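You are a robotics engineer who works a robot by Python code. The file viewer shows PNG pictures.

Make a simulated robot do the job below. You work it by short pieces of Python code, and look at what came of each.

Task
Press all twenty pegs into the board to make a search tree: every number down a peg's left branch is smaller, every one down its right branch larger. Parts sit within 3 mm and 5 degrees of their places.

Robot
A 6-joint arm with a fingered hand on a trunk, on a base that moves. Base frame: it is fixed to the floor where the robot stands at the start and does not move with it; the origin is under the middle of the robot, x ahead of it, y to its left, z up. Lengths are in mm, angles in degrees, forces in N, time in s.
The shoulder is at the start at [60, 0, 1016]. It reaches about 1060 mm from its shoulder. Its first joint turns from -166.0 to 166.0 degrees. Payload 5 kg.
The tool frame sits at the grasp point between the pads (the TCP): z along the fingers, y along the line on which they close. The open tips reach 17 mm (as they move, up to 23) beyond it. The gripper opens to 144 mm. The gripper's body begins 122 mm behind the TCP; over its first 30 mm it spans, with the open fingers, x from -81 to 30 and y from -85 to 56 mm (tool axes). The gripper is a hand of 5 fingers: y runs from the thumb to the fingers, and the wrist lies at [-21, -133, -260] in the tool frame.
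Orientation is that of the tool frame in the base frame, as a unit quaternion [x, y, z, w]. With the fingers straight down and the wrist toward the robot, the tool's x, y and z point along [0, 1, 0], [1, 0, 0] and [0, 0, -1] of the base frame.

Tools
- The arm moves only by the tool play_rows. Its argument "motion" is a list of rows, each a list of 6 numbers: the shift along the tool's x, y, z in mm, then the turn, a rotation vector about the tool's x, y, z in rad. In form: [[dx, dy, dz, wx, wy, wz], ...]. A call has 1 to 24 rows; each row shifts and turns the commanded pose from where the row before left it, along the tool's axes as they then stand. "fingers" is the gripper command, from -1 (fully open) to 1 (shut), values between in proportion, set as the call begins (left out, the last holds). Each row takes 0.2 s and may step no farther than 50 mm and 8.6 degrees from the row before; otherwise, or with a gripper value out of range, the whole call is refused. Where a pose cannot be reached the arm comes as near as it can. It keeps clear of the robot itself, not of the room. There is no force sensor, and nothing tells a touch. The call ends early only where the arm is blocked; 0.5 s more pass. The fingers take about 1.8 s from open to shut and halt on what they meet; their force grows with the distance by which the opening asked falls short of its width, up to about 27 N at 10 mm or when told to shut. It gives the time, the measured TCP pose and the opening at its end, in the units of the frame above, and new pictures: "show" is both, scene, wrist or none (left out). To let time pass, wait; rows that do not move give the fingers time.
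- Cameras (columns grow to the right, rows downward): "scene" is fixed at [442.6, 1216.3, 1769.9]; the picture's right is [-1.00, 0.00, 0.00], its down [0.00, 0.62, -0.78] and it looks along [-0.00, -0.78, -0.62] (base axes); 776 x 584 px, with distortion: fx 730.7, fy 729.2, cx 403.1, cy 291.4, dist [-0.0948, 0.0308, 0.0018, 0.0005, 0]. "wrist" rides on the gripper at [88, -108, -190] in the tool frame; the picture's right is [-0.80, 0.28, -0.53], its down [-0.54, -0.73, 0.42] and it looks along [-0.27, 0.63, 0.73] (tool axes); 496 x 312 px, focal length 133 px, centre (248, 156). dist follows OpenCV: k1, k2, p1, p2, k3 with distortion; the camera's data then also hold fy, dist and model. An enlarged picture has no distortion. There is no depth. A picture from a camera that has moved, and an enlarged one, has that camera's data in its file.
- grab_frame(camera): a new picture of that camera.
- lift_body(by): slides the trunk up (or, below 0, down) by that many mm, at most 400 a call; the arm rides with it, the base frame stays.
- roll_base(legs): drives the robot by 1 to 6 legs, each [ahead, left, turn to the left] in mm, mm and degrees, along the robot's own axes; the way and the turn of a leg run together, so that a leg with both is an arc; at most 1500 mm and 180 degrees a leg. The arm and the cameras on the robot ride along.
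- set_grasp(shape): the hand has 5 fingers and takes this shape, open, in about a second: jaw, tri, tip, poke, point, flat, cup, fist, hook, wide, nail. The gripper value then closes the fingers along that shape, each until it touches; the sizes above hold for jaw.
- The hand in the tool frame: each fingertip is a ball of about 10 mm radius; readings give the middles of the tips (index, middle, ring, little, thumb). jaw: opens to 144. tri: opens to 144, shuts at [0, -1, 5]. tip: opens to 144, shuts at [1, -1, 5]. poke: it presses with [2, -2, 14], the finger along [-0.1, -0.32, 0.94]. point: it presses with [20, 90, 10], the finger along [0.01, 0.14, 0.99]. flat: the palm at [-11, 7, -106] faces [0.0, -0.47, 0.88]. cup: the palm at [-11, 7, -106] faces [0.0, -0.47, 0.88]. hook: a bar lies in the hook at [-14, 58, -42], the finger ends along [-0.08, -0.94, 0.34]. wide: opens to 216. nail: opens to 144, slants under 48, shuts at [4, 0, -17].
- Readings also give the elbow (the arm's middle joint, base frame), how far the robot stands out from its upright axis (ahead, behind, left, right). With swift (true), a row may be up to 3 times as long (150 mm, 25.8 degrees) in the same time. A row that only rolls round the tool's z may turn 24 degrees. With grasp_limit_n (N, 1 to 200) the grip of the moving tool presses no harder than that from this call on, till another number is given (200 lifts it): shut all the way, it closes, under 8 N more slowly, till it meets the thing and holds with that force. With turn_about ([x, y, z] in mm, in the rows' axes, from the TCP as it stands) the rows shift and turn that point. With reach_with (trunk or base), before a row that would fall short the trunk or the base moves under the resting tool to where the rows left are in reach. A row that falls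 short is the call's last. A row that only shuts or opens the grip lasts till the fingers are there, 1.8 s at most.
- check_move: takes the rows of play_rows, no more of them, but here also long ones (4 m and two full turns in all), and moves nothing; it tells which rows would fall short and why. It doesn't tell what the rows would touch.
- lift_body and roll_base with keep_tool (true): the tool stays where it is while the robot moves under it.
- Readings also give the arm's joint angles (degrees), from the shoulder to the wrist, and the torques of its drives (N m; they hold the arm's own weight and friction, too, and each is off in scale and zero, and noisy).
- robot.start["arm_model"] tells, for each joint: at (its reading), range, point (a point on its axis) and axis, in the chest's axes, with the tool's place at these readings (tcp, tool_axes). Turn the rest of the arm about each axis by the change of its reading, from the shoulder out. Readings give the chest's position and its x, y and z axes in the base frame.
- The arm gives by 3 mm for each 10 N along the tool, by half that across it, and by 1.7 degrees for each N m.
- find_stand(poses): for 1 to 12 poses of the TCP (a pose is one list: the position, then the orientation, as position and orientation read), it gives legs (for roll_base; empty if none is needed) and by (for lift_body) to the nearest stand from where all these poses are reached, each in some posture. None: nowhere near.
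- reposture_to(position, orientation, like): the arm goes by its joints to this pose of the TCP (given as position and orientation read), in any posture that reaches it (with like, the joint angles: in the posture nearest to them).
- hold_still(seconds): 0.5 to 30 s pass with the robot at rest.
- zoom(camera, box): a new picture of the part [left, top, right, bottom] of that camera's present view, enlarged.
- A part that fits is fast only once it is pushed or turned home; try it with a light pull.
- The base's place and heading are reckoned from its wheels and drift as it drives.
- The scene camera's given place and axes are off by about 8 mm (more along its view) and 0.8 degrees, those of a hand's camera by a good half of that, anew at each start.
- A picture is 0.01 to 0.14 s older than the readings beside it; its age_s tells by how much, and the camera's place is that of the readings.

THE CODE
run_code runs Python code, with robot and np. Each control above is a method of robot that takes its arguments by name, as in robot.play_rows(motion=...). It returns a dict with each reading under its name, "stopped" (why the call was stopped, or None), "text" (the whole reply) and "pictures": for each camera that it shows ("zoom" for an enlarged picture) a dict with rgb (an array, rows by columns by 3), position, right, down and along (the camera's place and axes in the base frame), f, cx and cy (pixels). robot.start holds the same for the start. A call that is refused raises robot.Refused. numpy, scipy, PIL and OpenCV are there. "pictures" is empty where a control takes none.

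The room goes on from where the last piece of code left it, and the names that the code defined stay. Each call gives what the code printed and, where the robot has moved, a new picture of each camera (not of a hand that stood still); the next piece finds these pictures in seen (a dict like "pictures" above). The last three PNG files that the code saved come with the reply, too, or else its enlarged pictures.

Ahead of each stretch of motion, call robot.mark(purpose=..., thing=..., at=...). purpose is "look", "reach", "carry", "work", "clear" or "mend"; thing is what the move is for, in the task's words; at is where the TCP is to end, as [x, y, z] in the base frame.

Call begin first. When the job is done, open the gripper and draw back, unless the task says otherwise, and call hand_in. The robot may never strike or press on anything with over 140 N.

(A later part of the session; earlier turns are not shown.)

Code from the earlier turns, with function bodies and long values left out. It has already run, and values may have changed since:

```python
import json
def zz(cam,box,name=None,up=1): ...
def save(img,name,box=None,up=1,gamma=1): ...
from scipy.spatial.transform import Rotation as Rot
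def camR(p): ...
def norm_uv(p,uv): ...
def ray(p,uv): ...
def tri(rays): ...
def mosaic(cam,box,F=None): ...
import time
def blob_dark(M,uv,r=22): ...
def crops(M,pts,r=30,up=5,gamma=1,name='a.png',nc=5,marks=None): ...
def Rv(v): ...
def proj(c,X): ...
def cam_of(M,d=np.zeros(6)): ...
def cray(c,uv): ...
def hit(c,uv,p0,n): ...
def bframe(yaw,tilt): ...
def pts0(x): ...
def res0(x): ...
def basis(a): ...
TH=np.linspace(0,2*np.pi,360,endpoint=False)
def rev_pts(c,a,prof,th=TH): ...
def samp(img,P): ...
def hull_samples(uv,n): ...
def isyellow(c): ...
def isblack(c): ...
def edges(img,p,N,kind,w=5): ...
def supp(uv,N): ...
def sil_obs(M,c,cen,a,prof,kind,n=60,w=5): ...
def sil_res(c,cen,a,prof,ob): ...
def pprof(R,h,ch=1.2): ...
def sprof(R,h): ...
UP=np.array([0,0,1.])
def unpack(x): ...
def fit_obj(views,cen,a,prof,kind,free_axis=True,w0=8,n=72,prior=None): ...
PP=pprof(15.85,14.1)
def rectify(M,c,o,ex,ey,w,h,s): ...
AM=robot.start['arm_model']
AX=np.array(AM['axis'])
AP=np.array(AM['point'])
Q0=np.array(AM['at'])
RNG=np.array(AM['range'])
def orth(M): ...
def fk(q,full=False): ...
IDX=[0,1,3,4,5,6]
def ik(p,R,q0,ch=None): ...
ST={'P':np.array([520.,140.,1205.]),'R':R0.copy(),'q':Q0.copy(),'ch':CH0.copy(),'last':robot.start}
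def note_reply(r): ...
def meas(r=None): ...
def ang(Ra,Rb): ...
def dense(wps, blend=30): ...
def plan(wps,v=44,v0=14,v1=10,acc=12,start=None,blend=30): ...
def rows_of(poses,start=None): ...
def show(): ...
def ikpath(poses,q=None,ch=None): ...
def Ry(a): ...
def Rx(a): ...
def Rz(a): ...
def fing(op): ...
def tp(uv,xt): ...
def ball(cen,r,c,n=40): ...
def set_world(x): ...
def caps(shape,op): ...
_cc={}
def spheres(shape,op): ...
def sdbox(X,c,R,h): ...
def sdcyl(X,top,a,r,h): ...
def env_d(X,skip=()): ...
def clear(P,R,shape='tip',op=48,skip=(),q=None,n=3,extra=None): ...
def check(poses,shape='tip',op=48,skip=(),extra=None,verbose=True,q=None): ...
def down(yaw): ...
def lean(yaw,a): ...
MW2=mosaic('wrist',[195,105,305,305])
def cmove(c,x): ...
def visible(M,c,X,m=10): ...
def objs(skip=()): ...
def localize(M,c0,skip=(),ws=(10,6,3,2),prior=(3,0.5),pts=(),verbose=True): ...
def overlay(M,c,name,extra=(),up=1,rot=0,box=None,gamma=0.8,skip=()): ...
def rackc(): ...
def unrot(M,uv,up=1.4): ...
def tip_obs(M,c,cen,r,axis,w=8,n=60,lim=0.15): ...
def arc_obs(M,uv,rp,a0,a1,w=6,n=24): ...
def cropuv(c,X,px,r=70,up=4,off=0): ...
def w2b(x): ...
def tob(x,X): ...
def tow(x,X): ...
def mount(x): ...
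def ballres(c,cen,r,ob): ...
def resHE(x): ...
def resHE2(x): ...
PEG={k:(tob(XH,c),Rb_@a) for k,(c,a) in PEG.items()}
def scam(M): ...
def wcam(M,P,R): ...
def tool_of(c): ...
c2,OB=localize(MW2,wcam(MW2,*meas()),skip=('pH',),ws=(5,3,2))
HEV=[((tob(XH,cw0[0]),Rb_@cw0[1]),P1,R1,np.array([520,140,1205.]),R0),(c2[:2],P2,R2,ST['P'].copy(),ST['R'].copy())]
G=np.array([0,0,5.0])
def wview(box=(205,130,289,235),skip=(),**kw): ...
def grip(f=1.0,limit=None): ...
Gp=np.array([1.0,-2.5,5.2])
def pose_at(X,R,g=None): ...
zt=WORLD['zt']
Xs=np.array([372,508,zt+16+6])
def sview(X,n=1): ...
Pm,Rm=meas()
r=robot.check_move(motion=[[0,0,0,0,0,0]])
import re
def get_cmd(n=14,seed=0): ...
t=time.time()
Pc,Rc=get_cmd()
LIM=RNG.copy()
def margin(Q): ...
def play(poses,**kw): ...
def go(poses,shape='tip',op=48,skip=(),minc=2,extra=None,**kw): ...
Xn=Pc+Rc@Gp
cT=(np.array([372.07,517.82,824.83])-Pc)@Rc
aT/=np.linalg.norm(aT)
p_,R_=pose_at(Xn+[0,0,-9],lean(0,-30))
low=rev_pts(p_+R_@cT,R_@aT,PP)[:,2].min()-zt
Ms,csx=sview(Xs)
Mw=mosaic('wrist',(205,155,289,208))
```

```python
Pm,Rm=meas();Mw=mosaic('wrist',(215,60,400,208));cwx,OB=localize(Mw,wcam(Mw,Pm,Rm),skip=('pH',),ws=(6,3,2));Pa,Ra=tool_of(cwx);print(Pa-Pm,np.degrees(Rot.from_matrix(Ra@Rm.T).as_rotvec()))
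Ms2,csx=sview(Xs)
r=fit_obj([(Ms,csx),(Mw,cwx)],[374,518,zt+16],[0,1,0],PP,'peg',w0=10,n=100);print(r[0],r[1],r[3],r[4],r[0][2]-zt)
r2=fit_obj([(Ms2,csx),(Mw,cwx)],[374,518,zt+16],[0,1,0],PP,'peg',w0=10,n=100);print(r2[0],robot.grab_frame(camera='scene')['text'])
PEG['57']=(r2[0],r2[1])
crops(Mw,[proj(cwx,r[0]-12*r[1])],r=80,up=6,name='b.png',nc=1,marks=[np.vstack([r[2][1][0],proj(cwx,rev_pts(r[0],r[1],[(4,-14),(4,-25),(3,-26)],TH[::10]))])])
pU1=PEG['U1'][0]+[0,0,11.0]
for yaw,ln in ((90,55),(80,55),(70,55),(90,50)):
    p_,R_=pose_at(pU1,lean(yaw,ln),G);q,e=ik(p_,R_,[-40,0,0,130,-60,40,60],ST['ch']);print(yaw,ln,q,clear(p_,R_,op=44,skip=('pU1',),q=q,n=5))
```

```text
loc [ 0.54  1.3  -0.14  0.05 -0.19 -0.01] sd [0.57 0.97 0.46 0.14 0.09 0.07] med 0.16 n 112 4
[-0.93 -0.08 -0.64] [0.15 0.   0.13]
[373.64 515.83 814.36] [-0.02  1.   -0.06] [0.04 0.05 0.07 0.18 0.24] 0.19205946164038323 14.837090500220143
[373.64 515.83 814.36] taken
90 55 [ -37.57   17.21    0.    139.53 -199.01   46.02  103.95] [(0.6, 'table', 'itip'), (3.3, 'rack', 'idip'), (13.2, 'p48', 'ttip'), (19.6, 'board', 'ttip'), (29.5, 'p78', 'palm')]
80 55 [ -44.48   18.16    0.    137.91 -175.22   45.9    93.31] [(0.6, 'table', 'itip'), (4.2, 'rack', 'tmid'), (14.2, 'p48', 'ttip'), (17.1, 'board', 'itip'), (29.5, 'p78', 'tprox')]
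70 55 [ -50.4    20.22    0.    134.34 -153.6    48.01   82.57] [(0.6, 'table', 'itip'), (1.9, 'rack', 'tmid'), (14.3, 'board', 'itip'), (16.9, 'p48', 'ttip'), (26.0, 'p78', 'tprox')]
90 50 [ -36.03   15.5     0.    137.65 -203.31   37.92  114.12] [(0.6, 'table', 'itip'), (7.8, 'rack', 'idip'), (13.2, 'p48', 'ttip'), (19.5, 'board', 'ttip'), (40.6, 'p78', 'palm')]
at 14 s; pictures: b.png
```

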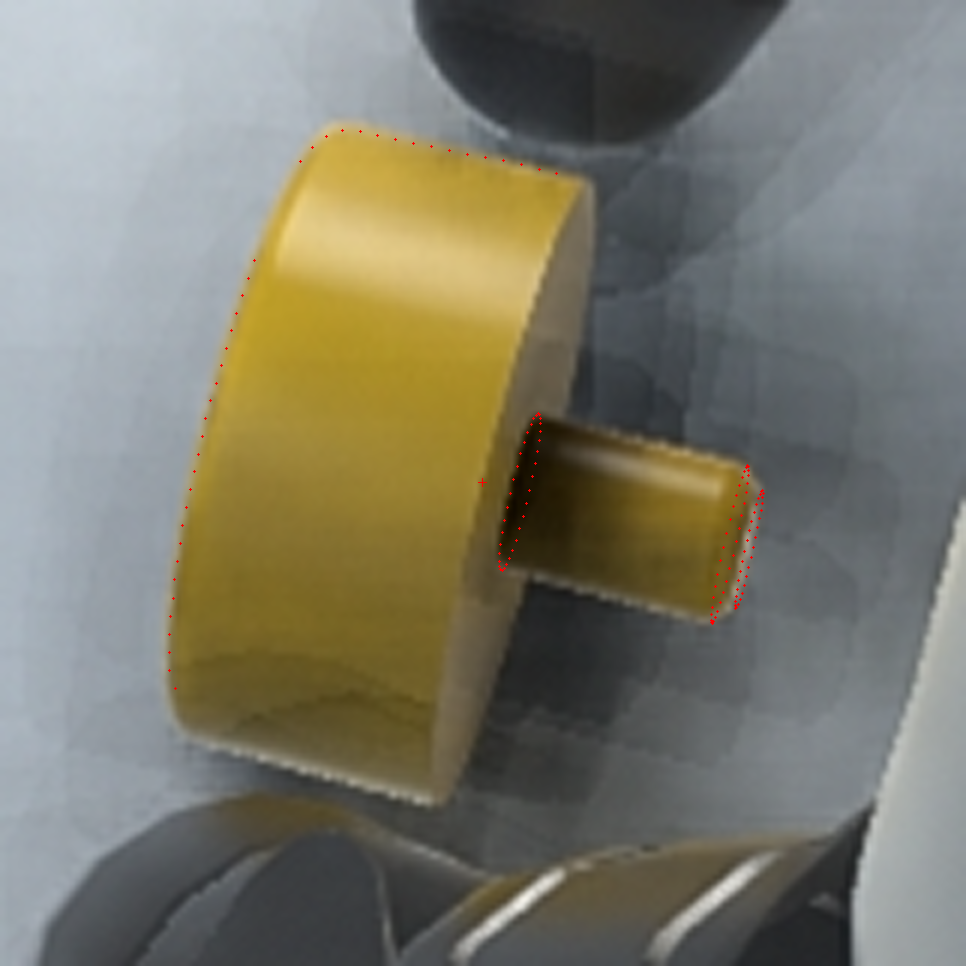

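```python
def isyellow(c):
    R_,G_,B_=c[...,0],c[...,1],c[...,2];mx=np.maximum(R_,G_);dl=np.maximum(mx-B_,1e-3)
    hue=np.where(R_>=G_,60*(G_-B_)/dl,120-60*(R_-B_)/dl)
    return (mx>35)&(dl>0.3*mx)&(hue>38.5)&(hue<66)
AXn=AX/np.maximum(np.linalg.norm(AX,axis=1),1e-9)[:,None];TAX=orth(np.array(AM['tool_axes']).T);WT=(AP[5]-np.array(AM['tcp']))@TAX
SH=AP[1];EL=AP[3];WR=AP[5]
def rotm(ax,a): return Rot.from_rotvec(np.asarray(a)[...,None]*ax).as_matrix()
er=np.cross(AXn[1],[0,0,1.]);er/=np.linalg.norm(er);er*=np.sign(er@(WR-SH));az0=np.arctan2(er[1],er[0])
l1=np.hypot((EL-SH)@er,(EL-SH)[2]);l2=np.hypot((WR-EL)@er,(WR-EL)[2]);a1=np.arctan2((EL-SH)@er,(EL-SH)[2]);a2=np.arctan2((WR-EL)@er,(WR-EL)[2])
def wrap(a): return (a+180)%360-180
def aik(P,R,ch,br=1,head=0):
    P=np.atleast_2d(P)-ch;R=np.reshape(R,(-1,3,3))
    if head: H=Rz(head);P=P@H;R=H.T@R
    W=P+R@WT-SH;r=np.hypot(W[:,0],W[:,1]);D=np.hypot(r,W[:,2])
    d1=-(np.arctan2(W[:,1],W[:,0])-az0);ce=(D*D-l1*l1-l2*l2)/(2*l1*l2);ok=abs(ce)<1;e=np.arccos(ce.clip(-1,1))
    t1=np.arctan2(r,W[:,2])-np.arctan2(l2*np.sin(e),l1+l2*np.cos(e));d2=t1-a1;d4=e-(a2-a1)
    Ra=rotm(AXn[0],d1)@rotm(AXn[1],d2)@rotm(AXn[3],d4);Wm=np.swapaxes(Ra,1,2)@R@TAX.T
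    w5,w6,w7=AXn[4],AXn[5],AXn[6];v=Wm@w7
    q6=br*np.arccos((v@w5).clip(-1,1));d6=q6-np.arccos(w5@w7);u=rotm(w6,d6)@w7
    def sp(ax,u,v):
        u=u-(u@ax)[:,None]*ax;v=v-(v@ax)[:,None]*ax;return np.arctan2(np.cross(u,v)@ax,(u*v).sum(1))
    d5=sp(w5,u,v);M7=np.swapaxes(rotm(w5,d5)@rotm(w6,d6),1,2)@Wm;d7=sp(w7,np.tile(w6,(len(P),1)),M7@w6)
    Q=wrap(Q0+np.degrees(np.stack([d1,d2,0*d1,d4,d5,d6,d7],1)));Q[~ok,3]=-50
    return Q
print(aik(*meas(),ST['ch']),ST['q'],l1,l2)
for dz in (0,-100,-200,-300):
  for yaw,ln in ((90,50),(75,50)):
    p_,R_=pose_at(pU1,lean(yaw,ln),G);print(dz,yaw,aik(p_,R_,ST['ch']+[0,0,dz])[0].round(),aik(p_,R_,ST['ch']+[0,0,dz],-1)[0].round())
  for yaw in (0,45,90):
    p_,R_=pose_at([480,505,zt+16],lean(yaw,-38),G);print('   set',yaw,aik(p_,R_,ST['ch']+[0,0,dz])[0].round(),aik(p_,R_,ST['ch']+[0,0,dz],-1)[0].round())
```

```text
[[ -62.85   14.7     0.    129.87 -116.2    32.97  161.89]] [ -62.7   14.7    0.   129.9 -114.6   24.8  168.4] 355.8152225793679 412.2145162451635
0 90 [-36.  15.   0. 138. 155.  44. 111.] [-36.  15.   0. 138.  -8. -21. -45.]
0 75 [ -45.   17.    0.  135. -166.   44.   91.] [-45.  17.   0. 135.  31. -22. -69.]
   set 0 [ -49.   22.    0.  124. -163.   29. -156.] [-49.  22.   0. 124.  26.  -6.  42.]
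   set 45 [-32.  34.   0. 104.  70.  50. -80.] [-32.  34.   0. 104. -90. -27. 116.]
   set 90 [-32.  59.   0.  59.  25.  90. -91.] [ -32.   59.    0.   59. -110.  -67.  131.]
-100 90 [-36.   1.   0. 136. 147.  28. 127.] [-36.   1.   0. 136. -24.  -6. -35.]
-100 75 [ -45.    3.    0.  134. -144.   31.   75.] [-45.   3.   0. 134.  46.  -8. -97.]
   set 0 [ -49.   10.    0.  122. -114.   19.  158.] [ -49.   10.    0.  122. -110.    4.  169.]
   set 45 [-32.  24.   0. 102.  56.  52. -63.] [ -32.   24.    0.  102. -103.  -30.  133.]
   set 90 [-32.  52.   0.  56.  22.  96. -87.] [ -32.   52.    0.   56. -109.  -73.  140.]
-200 90 [ -36.  -10.    0.  130.   78.   19. -160.] [ -36.  -10.    0.  130.   82.    4. -150.]
-200 75 [-45.  -8.   0. 128. -90.  25.  26.] [ -45.   -8.    0.  128.   97.   -2. -158.]
   set 0 [-49.   2.   0. 116. -38.  25.  83.] [-49.   2.   0. 116. 149.  -2. -90.]
   set 45 [-32.  17.   0.  97.  43.  58. -49.] [ -32.   17.    0.   97. -113.  -35.  148.]
   set 90 [-32.  49.   0.  47.  18. 103. -82.] [ -32.   49.    0.   47. -107.  -80.  150.]
-300 90 [-36. -15.   0. 120.  17.  29. -99.] [ -36.  -15.    0.  120. -154.   -6.   90.]
-300 75 [-45. -13.   0. 118. -49.  33. -21.] [-45. -13.   0. 118. 142. -10. 160.]
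   set 0 [-49.  -2.   0. 106. -26.  38.  64.] [ -49.   -2.    0.  106.  168.  -15. -107.]
   set 45 [-32.  14.   0.  87.  31.  66. -38.] [ -32.   14.    0.   87. -120.  -43.  162.]
   set 90 [-32.  55.   0.  23.  14. 115. -75.] [ -32.   55.    0.   23. -100.  -92.  166.]
at 14 s; pictures: none, as the robot has not moved
```

```python
def aik(P,R,ch,br=1,head=0):
    P=np.atleast_2d(P)-ch;R=np.reshape(R,(-1,3,3))
    if head: H=Rz(head);P=P@H;R=H.T@R
    W=P+R@WT-SH;r=np.hypot(W[:,0],W[:,1]);D=np.hypot(r,W[:,2])
    d1=-(np.arctan2(W[:,1],W[:,0])-az0);ce=(D*D-l1*l1-l2*l2)/(2*l1*l2);ok=abs(ce)<1;e=np.arccos(ce.clip(-1,1))
    t1=np.arctan2(r,W[:,2])-np.arctan2(l2*np.sin(e),l1+l2*np.cos(e));d2=t1-a1;d4=e-(a2-a1)
    Ra=rotm(AXn[0],d1)@rotm(AXn[1],d2)@rotm(AXn[3],d4);Wm=np.swapaxes(Ra,1,2)@R@TAX.T
    w5,w6,w7=AXn[4],AXn[5],AXn[6];v=Wm@w7;c6=(v@w5-0.25)/0.75;ok&=c6>-1
    d6=br*np.arccos(c6.clip(-1,1))-np.arccos((w5@w7-0.25)/0.75);u=rotm(w6,d6)@w7
    def sp(ax,u,v):
        u=u-(u@ax)[:,None]*ax;v=v-(v@ax)[:,None]*ax;return np.arctan2(np.cross(u,v)@ax,(u*v).sum(1))
    d5=sp(w5,u,v);M7=np.swapaxes(rotm(w5,d5)@rotm(w6,d6),1,2)@Wm;e7=np.cross(w7,w6)
    d7=sp(w7,np.tile(e7,(len(P),1)),M7@e7)
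    Q=wrap(Q0+np.degrees(np.stack([d1,d2,0*d1,d4,d5,d6,d7],1)));Q[~ok,3]=-50
    return Q
print(aik(*meas(),ST['ch']),ST['q'],l1,l2)
for dz in (0,-100,-200,-300):
  for yaw,ln in ((90,50),(75,50)):
    p_,R_=pose_at(pU1,lean(yaw,ln),G);print(dz,yaw,aik(p_,R_,ST['ch']+[0,0,dz])[0].round(),aik(p_,R_,ST['ch']+[0,0,dz],-1)[0].round())
  for yaw in (0,45,90):
    p_,R_=pose_at([480,505,zt+16],lean(yaw,-38),G);print('   set',yaw,aik(p_,R_,ST['ch']+[0,0,dz])[0].round(),aik(p_,R_,ST['ch']+[0,0,dz],-1)[0].round())
```

```text
[[ -62.85   14.7     0.    129.87 -114.1    24.98  167.83]] [ -62.7   14.7    0.   129.9 -114.6   24.8  168.4] 355.8152225793679 412.2145162451635
0 90 [-36.  15.   0. 138. 157.  38. 114.] [-36.  15.   0. 138.  -4. -38. -46.]
0 75 [ -45.   17.    0.  135. -164.   38.   93.] [-45.  17.   0. 135.  35. -38. -67.]
   set 0 [ -49.   22.    0.  124. -161.   21. -150.] [-49.  22.   0. 124.  29. -21.  40.]
   set 45 [-32.  34.   0. 104.  72.  44. -80.] [-32.  34.   0. 104. -85. -44. 123.]
   set 90 [-32.  59.   0.  59.  24.  94. -92.] [ -32.   59.    0.   59. -100.  -94.  144.]
-100 90 [-36.   1.   0. 136. 149.  20. 132.] [-36.   1.   0. 136. -21. -20. -38.]
-100 75 [ -45.    3.    0.  134. -141.   23.   77.] [-45.   3.   0. 134.  50. -23. -92.]
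   set 0 [ -49.   10.    0.  122. -112.    9.  166.] [-49.  10.   0. 122.  73.  -9. -10.]
   set 45 [-32.  24.   0. 102.  57.  48. -63.] [-32.  24.   0. 102. -98. -48. 142.]
   set 90 [-32.  52.   0.  56.  19. 102. -88.] [ -32.   52.    0.   56.  -98. -102.  155.]
-200 90 [ -36.  -10.    0.  130.   81.    8. -152.] [-36. -10.   0. 130. -95.  -8.  32.]
-200 75 [-45.  -8.   0. 128. -88.  16.  25.] [ -45.   -8.    0.  128.  100.  -16. -147.]
   set 0 [-49.   2.   0. 116. -36.  16.  86.] [-49.   2.   0. 116. 152. -16. -86.]
   set 45 [-32.  17.   0.  97.  44.  54. -49.] [ -32.   17.    0.   97. -108.  -54.  160.]
   set 90 [-32.  49.   0.  47.  14. 112. -84.] [ -32.   49.    0.   47.  -93. -112.  169.]
-300 90 [-36. -15.   0. 120.  20.  20. -96.] [ -36.  -15.    0.  120. -150.  -20.   94.]
-300 75 [-45. -13.   0. 118. -47.  25. -23.] [-45. -13.   0. 118. 146. -25. 170.]
   set 0 [-49.  -2.   0. 106. -24.  31.  65.] [-49.  -2.   0. 106. 172. -31. -99.]
   set 45 [-32.  14.   0.  87.  32.  64. -38.] [ -32.   14.    0.   87. -114.  -64.  176.]
   set 90 [-32.  55.   0.  23.   5. 130. -80.] [ -32.   55.    0.   23.  -81. -130. -166.]
at 14 s; pictures: none, as the robot has not moved
```

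```python
def ikpath(poses,q=None,ch=None):
    q=ST['q'] if q is None else q;ch=ST['ch'] if ch is None else ch
    Q=aik(np.array([p[0] for p in poses]),np.array([p[1] for p in poses]),ch,1 if q[5]>0 else -1,ST.get('head',0))
    Q=np.degrees(np.unwrap(np.radians(np.vstack([q,Q])),axis=0))[1:];return Q,(Q[:,3]<0)*99.
mid=pose_at([450,430,900],lean(25,15),G)
pl=plan([pose_at(Xn+[0,0,35],lean(0,-27),G)+(25,),mid]);check(pl,op=40,skip=())
for dz in range(0,-301,-50): print(dz,aik(*mid,ST['ch']+[0,0,dz])[0].round())
Rg=lean(82,52);hov=pose_at(pU1+[-8,0,35],Rg,G)
pl2=plan([hov],start=mid);ch2=ST['ch']+[0,0,-280];Q,E=ikpath(pl2,aik(*mid,ch2)[0],ch2);print(Q.round())
print(clear(*pose_at(pU1,Rg,G),op=42,skip=('pU1',),n=5))
```

```text
10 rows ikerr 0.0 dq 21.0 qmin [ -64.    9.    0.  110. -106.   25.   49.] qmax [-59.  13.   0. 129. -61.  49. 159.] [(5.7, 'p57', 'itip', 0), (20.8, 'table', 'itip', 0), (33.9, 'rack', 'l2', 0), (58.5, 'p78', 'l3', 0), (93.9, 'board', 'itip', 9)]
0 [-59.  13.   0. 110. -62.  49.  49.]
-50 [-59.  10.   0. 106. -59.  55.  41.]
-100 [-59.   7.   0. 102. -57.  61.  33.]
-150 [-59.   6.   0.  97. -56.  67.  26.]
-200 [-59.   5.   0.  90. -56.  74.  19.]
-250 [-59.   6.   0.  83. -56.  81.  12.]
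-300 [-59.   8.   0.  74. -58.  89.   5.]
[[-59.   6.   0.  79. -57.  84.   7.]
 [-59.   4.   0.  82. -57.  80.   6.]
 [-58.   2.   0.  87. -56.  74.   4.]
 [-58.  -1.   0.  92. -56.  67.   1.]
 [-57.  -4.   0.  97. -55.  60.  -2.]
 [-55.  -7.   0. 102. -54.  53.  -5.]
 [-53.  -9.   0. 107. -52.  46.  -9.]
 [-51. -12.   0. 111. -49.  38. -15.]
 [-48. -14.   0. 115. -44.  30. -23.]
 [-46. -15.   0. 118. -37.  25. -32.]
 [-44. -16.   0. 119. -31.  21. -41.]
 [-43. -16.   0. 120. -27.  20. -45.]]
[(0.6, 'table', 'itip'), (7.0, 'rack', 'tmid'), (14.8, 'p48', 'ttip'), (17.8, 'board', 'itip'), (37.0, 'p78', 'tprox')]
at 14 s; pictures: none, as the robot has not moved
```

```python
Pm,Rm=meas()
for n,uv,xt in [('iDIP',(222,254),14),('iPIP',(193,133),20),('tIP',(560,215),15),('tMP',(603,50),18),('mDIP',(376,110),-1)]:
    print(n,(hit(csx,uv,Pm+Rm[:,0]*xt,Rm[:,0])-Pm)@Rm)
robot.mark(purpose='clear',thing='peg 57',at=mid[0].tolist())
pl=plan([pose_at(Xn+[0,0,35],lean(0,-27),G)+(25,),mid],v0=8,v1=16);go(pl,op=40);show()
robot.mark(purpose='reach',thing='upside-down peg by the board',at=hov[0].tolist())
r=robot.lift_body(by=-280,keep_tool=True);note_reply(r);show();print(r['stopped'])
Pc,Rc=get_cmd();print(Pc-ST['P'],ang(Rc,ST['R']))
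Ms,csx=sview([374,518,zt+16]);r=fit_obj([(Ms,csx)],*PEG['57'],PP,'peg',w0=10,n=100,prior=lambda c,a:[(c[2]-7*a[2]-zt-15.9)/0.1]);print(r[0],r[1],r[3],r[4])
save(Ms['rgb'],'a.png')
```

```text
iDIP [ 14.    43.48 -13.23]
iPIP [ 20.    51.44 -49.08]
tIP [ 15.   -45.99 -24.71]
tMP [ 18.   -56.19 -71.37]
mDIP [ -1.     2.07 -47.65]
10 rows ikerr 0.0 dq 22.1 qmin [ -64.    9.    0.  110. -109.   25.   49.] qmax [-59.  14.   0. 130. -61.  49. 163.] [(3.7, 'p57', 'itip', 0), (15.0, 'table', 'itip', 0), (27.6, 'rack', 'l2', 0), (54.0, 'p78', 'l3', 0), (93.9, 'board', 'itip', 9)]
t 16.2 cmd [449.45 431.17 904.83] meas-cmd [ 0.15 -0.27 -0.13] rot [0.25 0.14 0.02] open 39.4 q [-59.0, 13.1, 0.0, 109.7, -61.5, 49.0, 49.1] ch [1.2, 1.8, 1014.8]
 tips [[0.2, 31.6, 6.1], [-12.3, -4.8, -67.1], [-35.1, -10.3, -77.7], [-50.8, -10.2, -88.6], [0.1, -31.7, 4.3]]
t 20.8 cmd [449.45 431.17 904.83] meas-cmd [ 0.25 -0.27  0.07] rot [-0.17  0.12 -0.06] open 39.4 q [-59.1, 6.8, 0.0, 77.4, -57.3, 86.2, 7.4] ch [-0.1, 1.5, 737.0]
 tips [[0.2, 31.6, 6.1], [-12.3, -4.8, -67.1], [-35.1, -10.3, -77.7], [-50.8, -10.2, -88.6], [0.1, -31.7, 4.3]]
None
get_cmd n 70 rms 0.4217827372798782
[-0.71 -0.21 -0.04] 0.053419937003351944
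[373.6  515.67 814.17] [-0.02  1.   -0.05] [0.11 1.22 1.6  0.27 0.26] 0.12009946174811148
at 21 s; pictures: scene, wrist, a.png
```

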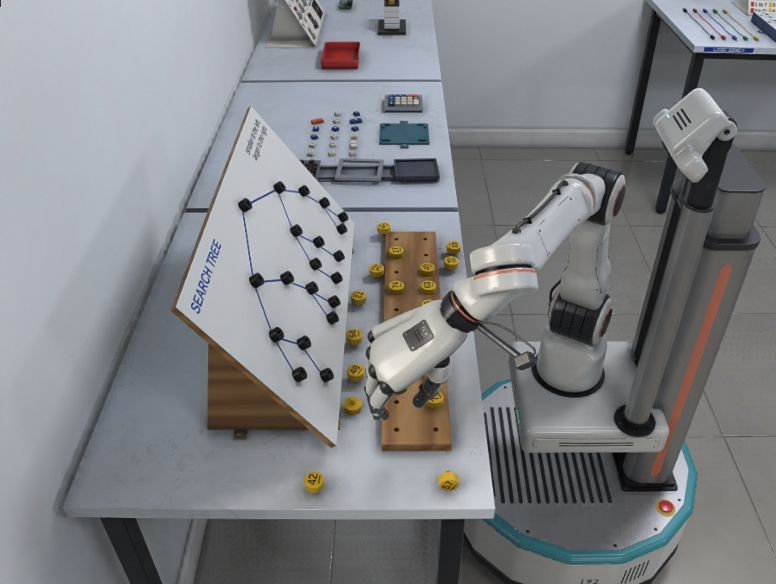

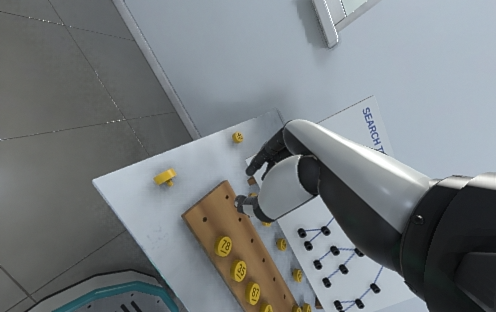

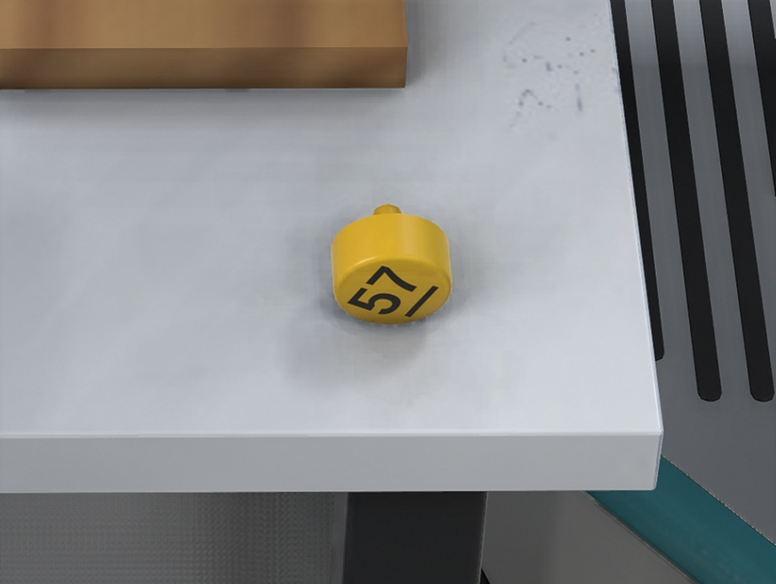

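```python
def caps(shape,op):
    I=lambda v:float(np.interp(op,[26,39.4,49,140],v))
    yi,yd,yp=I([21.2,31.6,35.6,75.3]),I([37,43,46,68]),I([49,51,52,59]);yt,yq,ym=I([-26.3,-31.7,-35.6,-82.9]),I([-42,-46,-49,-76]),I([-55,-56,-56.5,-60])
    C=[('itip',(0.5,yi,6),(3,yd,-13),9.4,10),('idip',(4,yd,-13),(10,yp,-48),11.5,12.5),('iprox',(10,yp,-48),(19,44,-112),12,14),
       ('ttip',(0.3,yt,4.2),(3,yq,-24),10.5,11),('tmid',(3,yq,-24),(6,ym,-70),13.5,14),('tprox',(6,ym,-72),(5,-38,-125),17,22)]
    if shape=='tip': C+=[('m1',(-13,-4,-62),(-12,4,-44),9.5,11),('m2',(-12,4,-44),(-10,45,-42),11.5,12)]
    else: C+=[('mtip',(-16,yi,6),(-15,yd+3,-13),9.4,10),('mdip',(-15,yd+3,-13),(-12,yp+8,-46),11.5,12.5),('mprox',(-12,yp+8,-46),(-8,50,-115),12,13)]
    C+=[('m3',(-10,47,-42),(-8,48,-115),12,13),('r2',(-36,5,-56),(-35,40,-56),11,12),('r3',(-35,40,-56),(-34,42,-115),12,13),('l2',(-55,4,-66),(-58,32,-66),11,12),('l3',(-58,32,-66),(-64,34,-112),12,16)]
    for xx in(12,-22,-58): C.append(('palm',(xx,38,-122),(-21+(xx+21)*0.6,-55,-175),22,30))
    C+=[('flange',(-21,-80,-189),(-21,-95,-208),46,46),('wrist',(-21,-95,-208),(-21,-133,-260),50,62),('cam',(90,-112,-198),(97,-126,-216),24,26),('brk',(20,-100,-200),(90,-115,-205),14,14)]
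    return C
_cc.clear();ST['P'],ST['R']=Pc,Rc
M,c=wview((150,120,330,310),ws=(6,3,2),skip=('p57',));Pa,Ra=tool_of(c);print(Pa-ST['P'],Pa-meas()[0],np.degrees(Rot.from_matrix(Ra@ST['R'].T).as_rotvec()));HEV.append((c[:2],*meas(),ST['P'].copy(),ST['R'].copy()))
MW57=(M,c)
r=fit_obj([(Ms,csx),(M,c)],*PEG['57'],PP,'peg',w0=10,n=100);print(r[0],r[1],r[3],r[4],r[0][2]-zt)
crops(M,[proj(c,r[0]-12*r[1])],r=90,up=5,name='b.png',nc=1,marks=[np.vstack([r[2][1][0],proj(c,rev_pts(r[0],r[1],[(4,-14),(4,-25),(3,-26)],TH[::20]))])])
pl2=plan([pose_at(pU1+[-25,10,60],lean(70,45),G)+(40,),hov],v0=16,v1=8);go(pl2,op=42,fingers=fing(42.5));show()
M,c=wview((200,115,290,270),ws=(6,3,2),skip=('p57',));Pa,Ra=tool_of(c);print(Pa-ST['P'],Pa-meas()[0],np.degrees(Rot.from_matrix(Ra@ST['R'].T).as_rotvec()))
tips=np.array(ST['last']['fingertips']);overlay(M,c,'a.png',extra=[ball(Pa+Ra@tips[0],9.3,c),ball(Pa+Ra@tips[4],10.4,c)],up=2,rot=1)
```

```text
loc [-0.44  0.89 -0.56  0.14 -0.04  0.01] sd [0.1  0.13 0.08 0.02 0.02 0.01] med 0.16 n 420 13
[ 0.19  0.03 -0.14] [-0.77  0.09 -0.25] [-0.09  0.07  0.1 ]
[373.59 516.23 814.98] [-0.03  1.   -0.04] [0.03 0.03 0.07 0.12 0.14] 0.24380689706822523 15.449017870756961
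12 rows ikerr 0.0 dq 8.8 qmin [-59. -16.   0.  80. -57.  19. -45.] qmax [-43.   6.   0. 120. -27.  84.   7.] [(16.4, 'board', 'itip', 11), (21.6, 'p48', 'ttip', 11), (24.8, 'pU1', 'itip', 11), (31.9, 'rack', 'tmid', 11), (56.4, 'sLLRL', 'itip', 7)]
t 23.5 cmd [523.19 342.45 848.61] meas-cmd [ 1.21 -0.15  0.39] rot [ 0.01 -0.21 -0.15] open 44.2 q [-42.8, -16.0, 0.0, 120.1, -27.1, 19.2, -44.9] ch [-0.2, 1.1, 737.0]
 tips [[0.2, 30.3, 5.0], [-12.3, -4.8, -67.1], [-35.1, -10.3, -77.7], [-50.8, -10.2, -88.6], [-0.8, -33.3, 4.1]]
loc [-0.67  0.66 -0.19  0.18 -0.02 -0.03] sd [0.09 0.1  0.11 0.02 0.03 0.02] med 0.37 n 154 5
[ 1.05 -0.28 -0.31] [-0.15 -0.13 -0.7 ] [-0.01 -0.16  0.03]
at 24 s; pictures: scene, wrist, b.png, a.png
```

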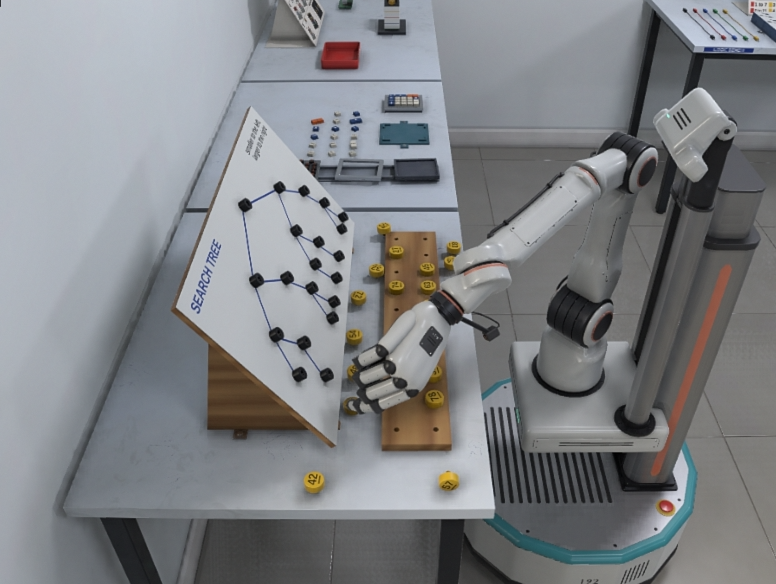

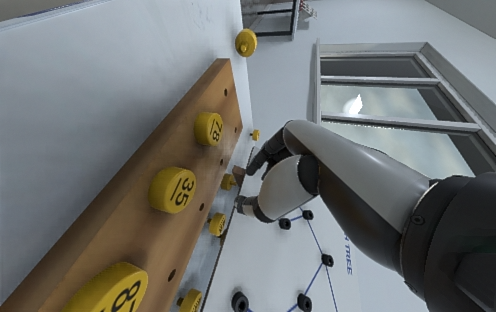

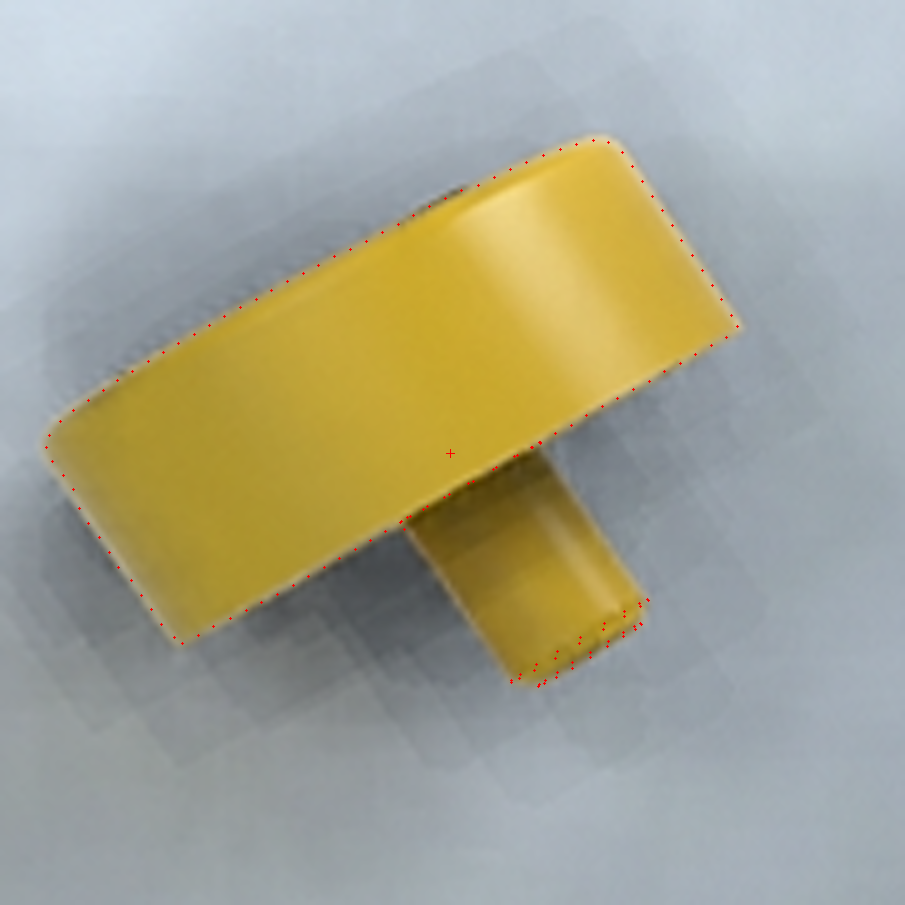

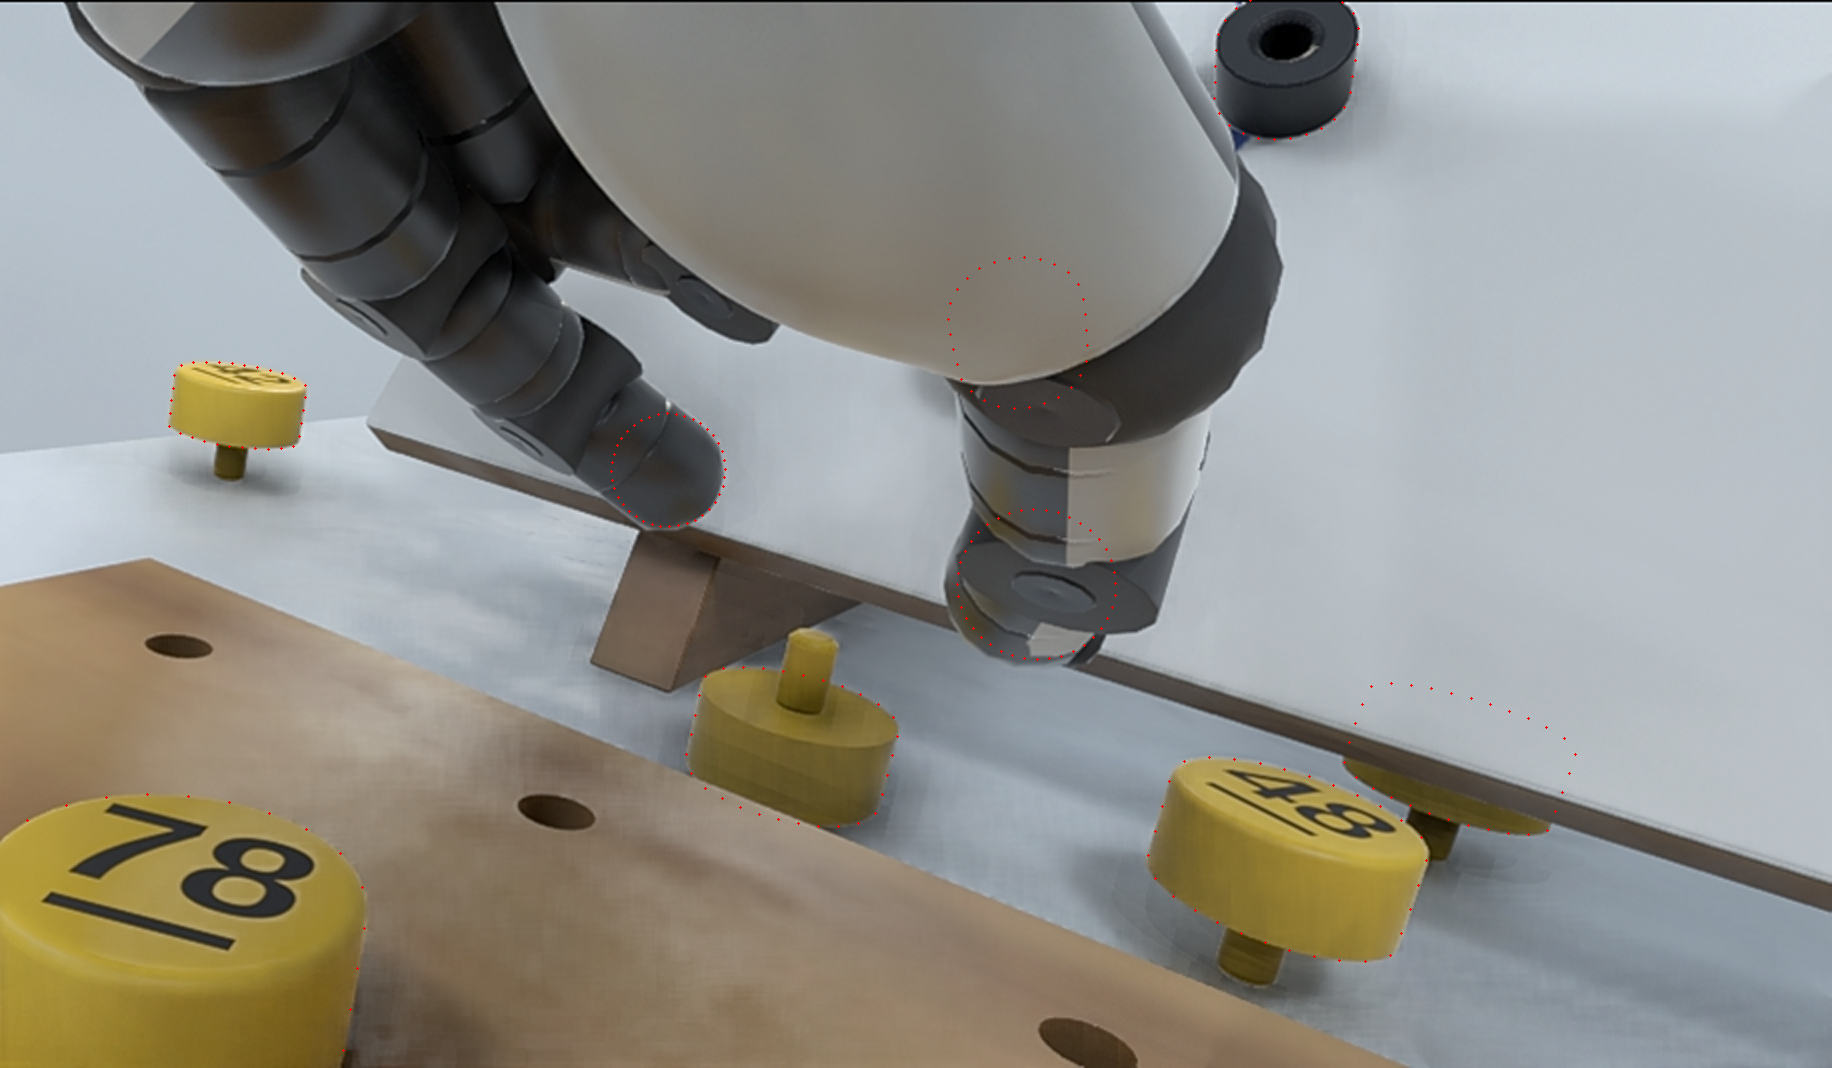

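```python
HEV.append((c[:2],*meas(),ST['P'].copy(),ST['R'].copy()))
rH=fit_obj([(MW2,c2),(M,c)],*PEG['H'],PP,'peg',free_axis=False,prior=lambda c,a:[(c[2]-zt-26)/0.1],n=160);print(rH[0],rH[3],[len(o[0]) for o in rH[2]]);PEG['H']=(rH[0],UP.copy())
crops(M,[proj(c,rH[0]-[0,0,14])],r=70,up=5,name='b.png',nc=1,marks=[np.vstack([rH[2][1][0],proj(c,rev_pts(rH[0],UP,[(3,-26)],TH[::20]))])])
tg=pose_at(PEG['U1'][0]+[0,0,10.7]-(Pa-ST['P']),ST['R'])
robot.mark(purpose='reach',thing='upside-down peg by the board',at=tg[0].tolist())
go(plan([(tg[0]+[0,0,14],tg[1]),tg],v=16,v0=9,v1=3,acc=5),op=43,skip=('pU1',),minc=-0.5);show()
grip(1.0,15);show()
M,c=wview((200,115,290,270),ws=(6,3,2),skip=('p57','pU1'));Pa,Ra=tool_of(c);print(Pa-ST['P'])
tips=np.array(ST['last']['fingertips']);overlay(M,c,'a.png',extra=[ball(Pa+Ra@tips[0],9.3,c),ball(Pa+Ra@tips[4],10.4,c)],up=2,rot=1)
```

```text
[614.04 253.26 825.52] [0.13 0.06 0.04 0.01 0.01] [56, 62]
5 rows ikerr 0.0 dq 2.7 qmin [-43. -15.   0. 120. -33.  14. -44.] qmax [-42. -13.   0. 123. -28.  18. -36.] [(1.5, 'table', 'itip', 4), (6.0, 'rack', 'tmid', 4), (7.1, 'board', 'itip', 1), (13.1, 'p48', 'ttip', 3)]
t 24.8 cmd [530.94 345.15 814.53] meas-cmd [ 1.06  0.25 -0.93] rot [-0.04 -0.1  -0.05] open 44.2 q [-42.4, -13.6, 0.0, 122.8, -33.6, 13.7, -35.3] ch [-0.2, 1.2, 737.1]
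 tips [[0.2, 30.3, 5.0], [-12.3, -4.8, -67.1], [-35.1, -10.3, -77.7], [-50.8, -10.2, -88.6], [-1.4, -33.2, 3.9]]
t 25.5 cmd [530.94 345.15 814.53] meas-cmd [ 0.86  0.15 -1.03] rot [-0.04 -0.1  -0.05] open 33.6 q [-42.4, -13.6, 0.0, 122.8, -33.5, 13.8, -35.4] ch [-0.2, 1.1, 737.0]
 tips [[-0.8, 27.0, 5.2], [-12.3, -4.8, -67.1], [-35.1, -10.3, -77.7], [-50.8, -10.2, -88.6], [-0.5, -26.1, 4.1]]
loc [ 0.39 -0.21 -0.15  0.08 -0.02  0.06] sd [0.04 0.06 0.09 0.02 0.02 0.02] med 0.24 n 113 4
[ 0.51  0.62 -0.87]
at 26 s; pictures: scene, wrist, b.png, a.png
```

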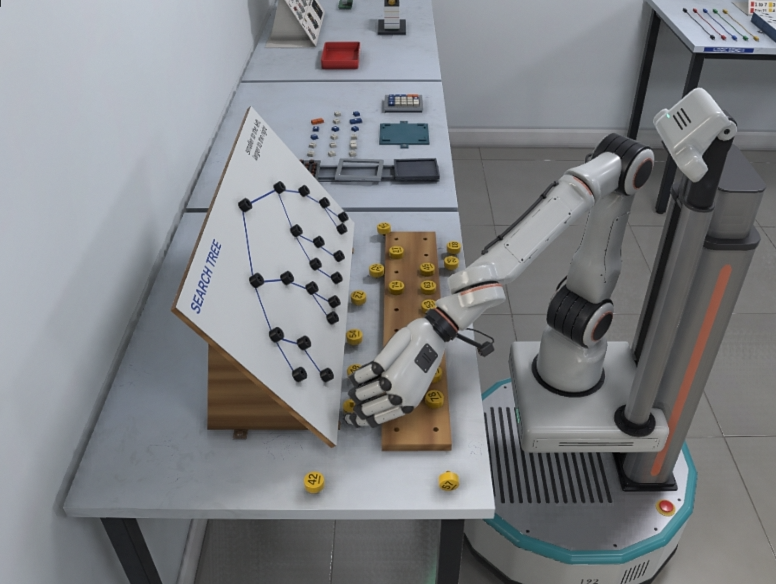

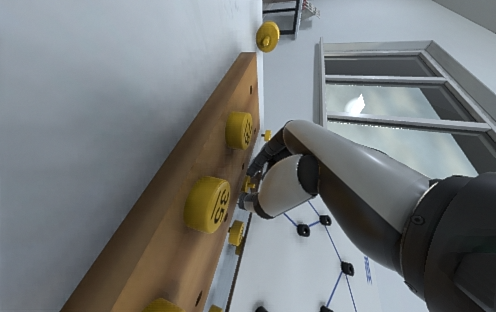

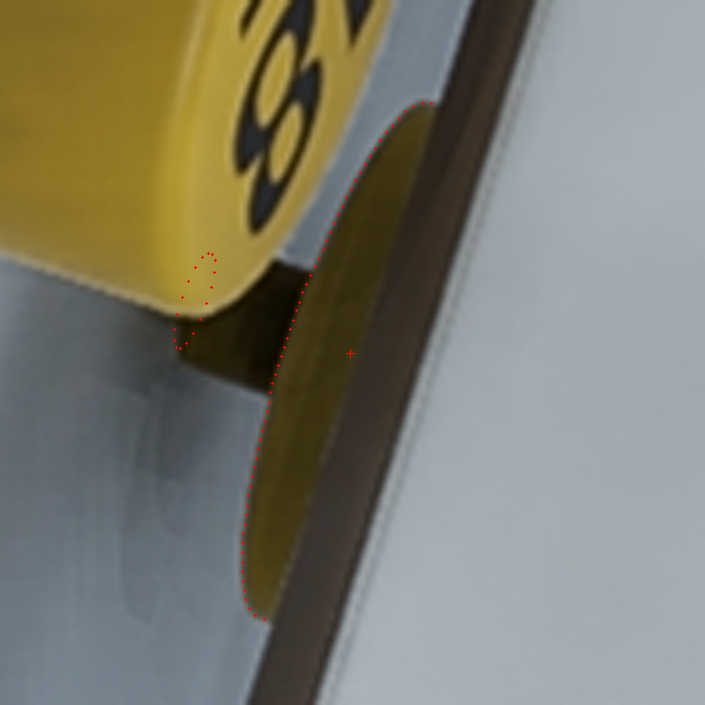

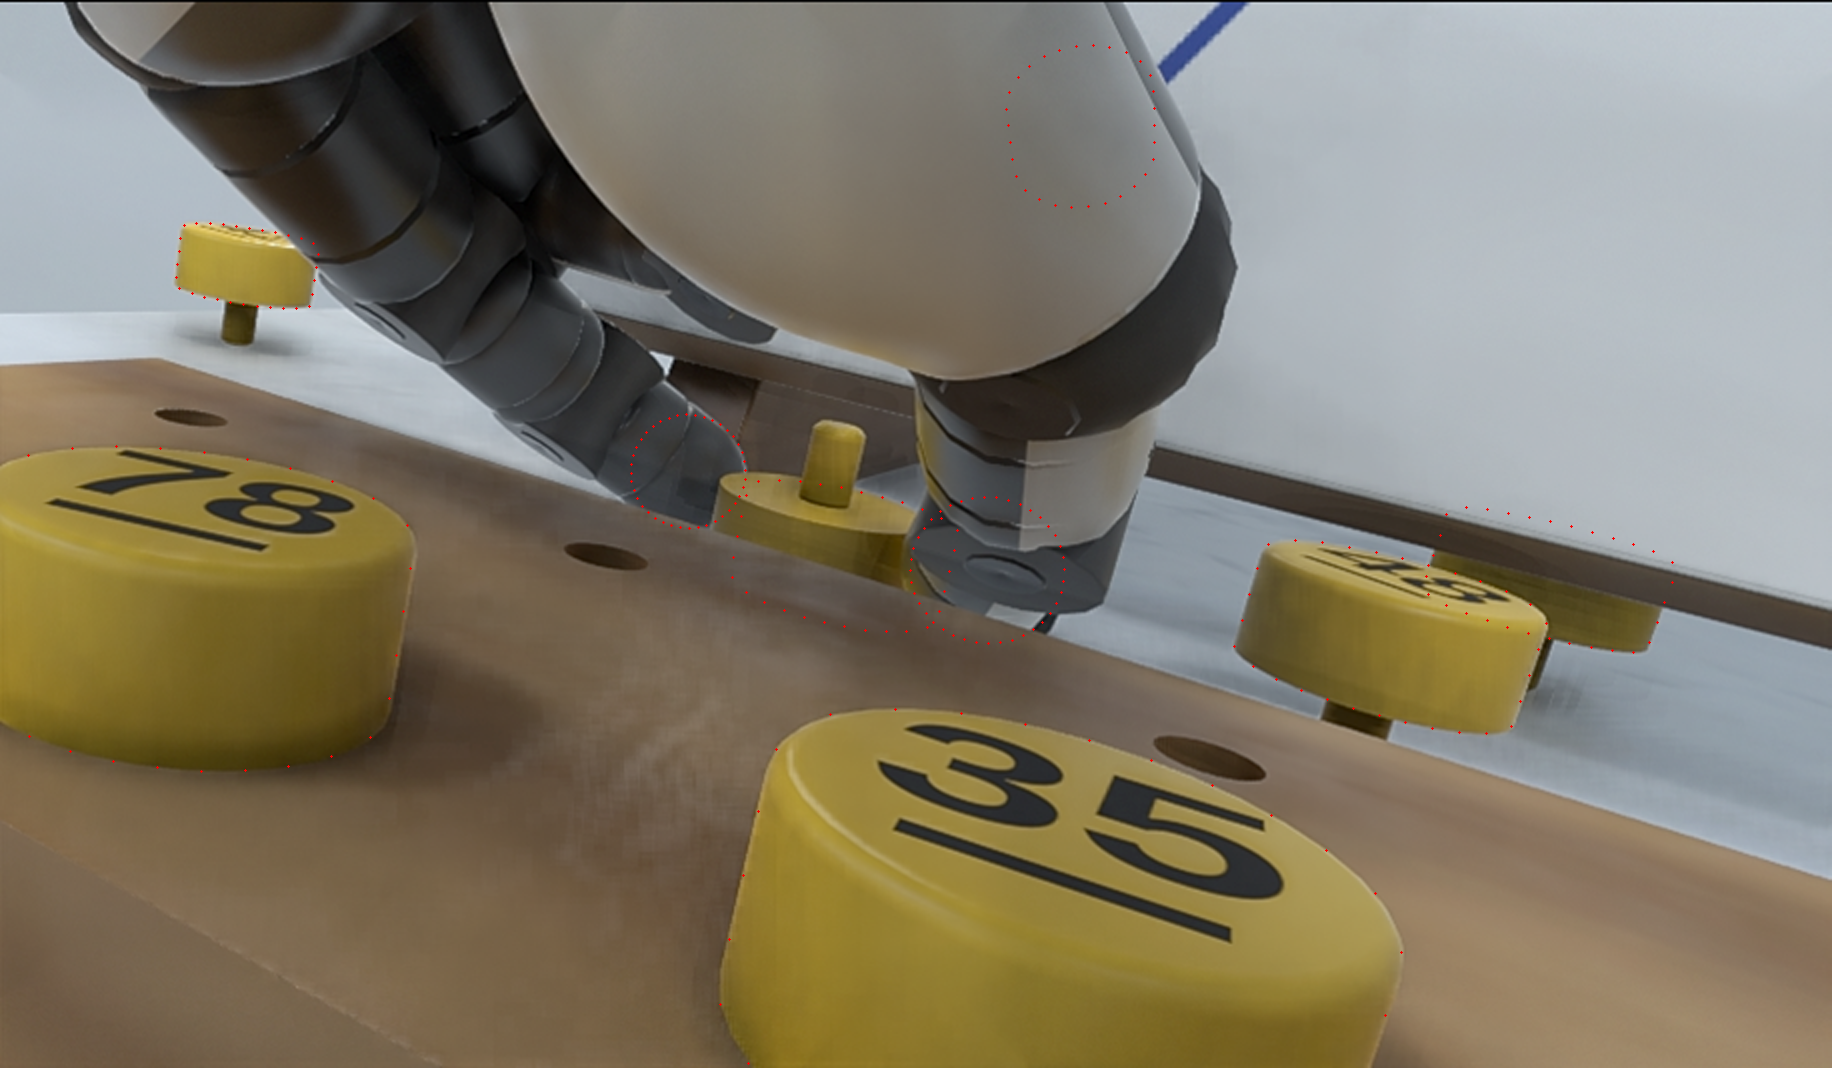

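```python
print(ST['last']['text'])
r=robot.hold_still(seconds=0.5);note_reply(r);show()
Mw=mosaic('wrist',(205,155,289,208));save(Mw['rgb'],'b.png',up=2,gamma=0.8)
```

```text
time_s: 25.5
position: [531.8, 345.3, 813.5]
orientation: [0.063, 0.896, -0.031, 0.438]
opening: 33.6
shape: tip
fingertips: [[-0.8, 27.0, 5.2], [-12.3, -4.8, -67.1], [-35.1, -10.3, -77.7], [-50.8, -10.2, -88.6], [-0.5, -26.1, 4.1]]
joint angles: [-42.4, -13.6, 0.0, 122.8, -33.5, 13.8, -35.4]
joint torques: [-1.06, -14.5, 0.69, -18.7, -0.07, -2.25, 0.37]
elbow: [29.2, -30.0, 1091.9]
joints allow a turn about the tool's z of: [0.0, 0.0]
trunk travel left (down, up): [-145.0, 445.0]
robot x, y, heading: [1.2, 1.9, 0.1]
stands out: [557.0, 319.0, 419.0, 319.0]
chest position: [-0.2, 1.1, 737.0]
chest axes: [[1.0, 0.0, -0.0002], [0.0, 1.0, -0.001], [0.0002, 0.001, 1.0]]
t 26.1 cmd [530.94 345.15 814.53] meas-cmd [ 0.86  0.15 -1.03] rot [-0.04 -0.1  -0.05] open 30.0 q [-42.4, -13.6, 0.0, 122.7, -33.5, 13.8, -35.4] ch [-0.2, 1.1, 737.0]
 tips [[1.0, 25.3, 5.2], [-12.0, -5.4, -69.3], [-35.6, -9.9, -80.8], [-50.9, -10.7, -89.8], [-1.3, -22.8, 3.7]]
at 26 s; pictures: scene, wrist, b.png
```

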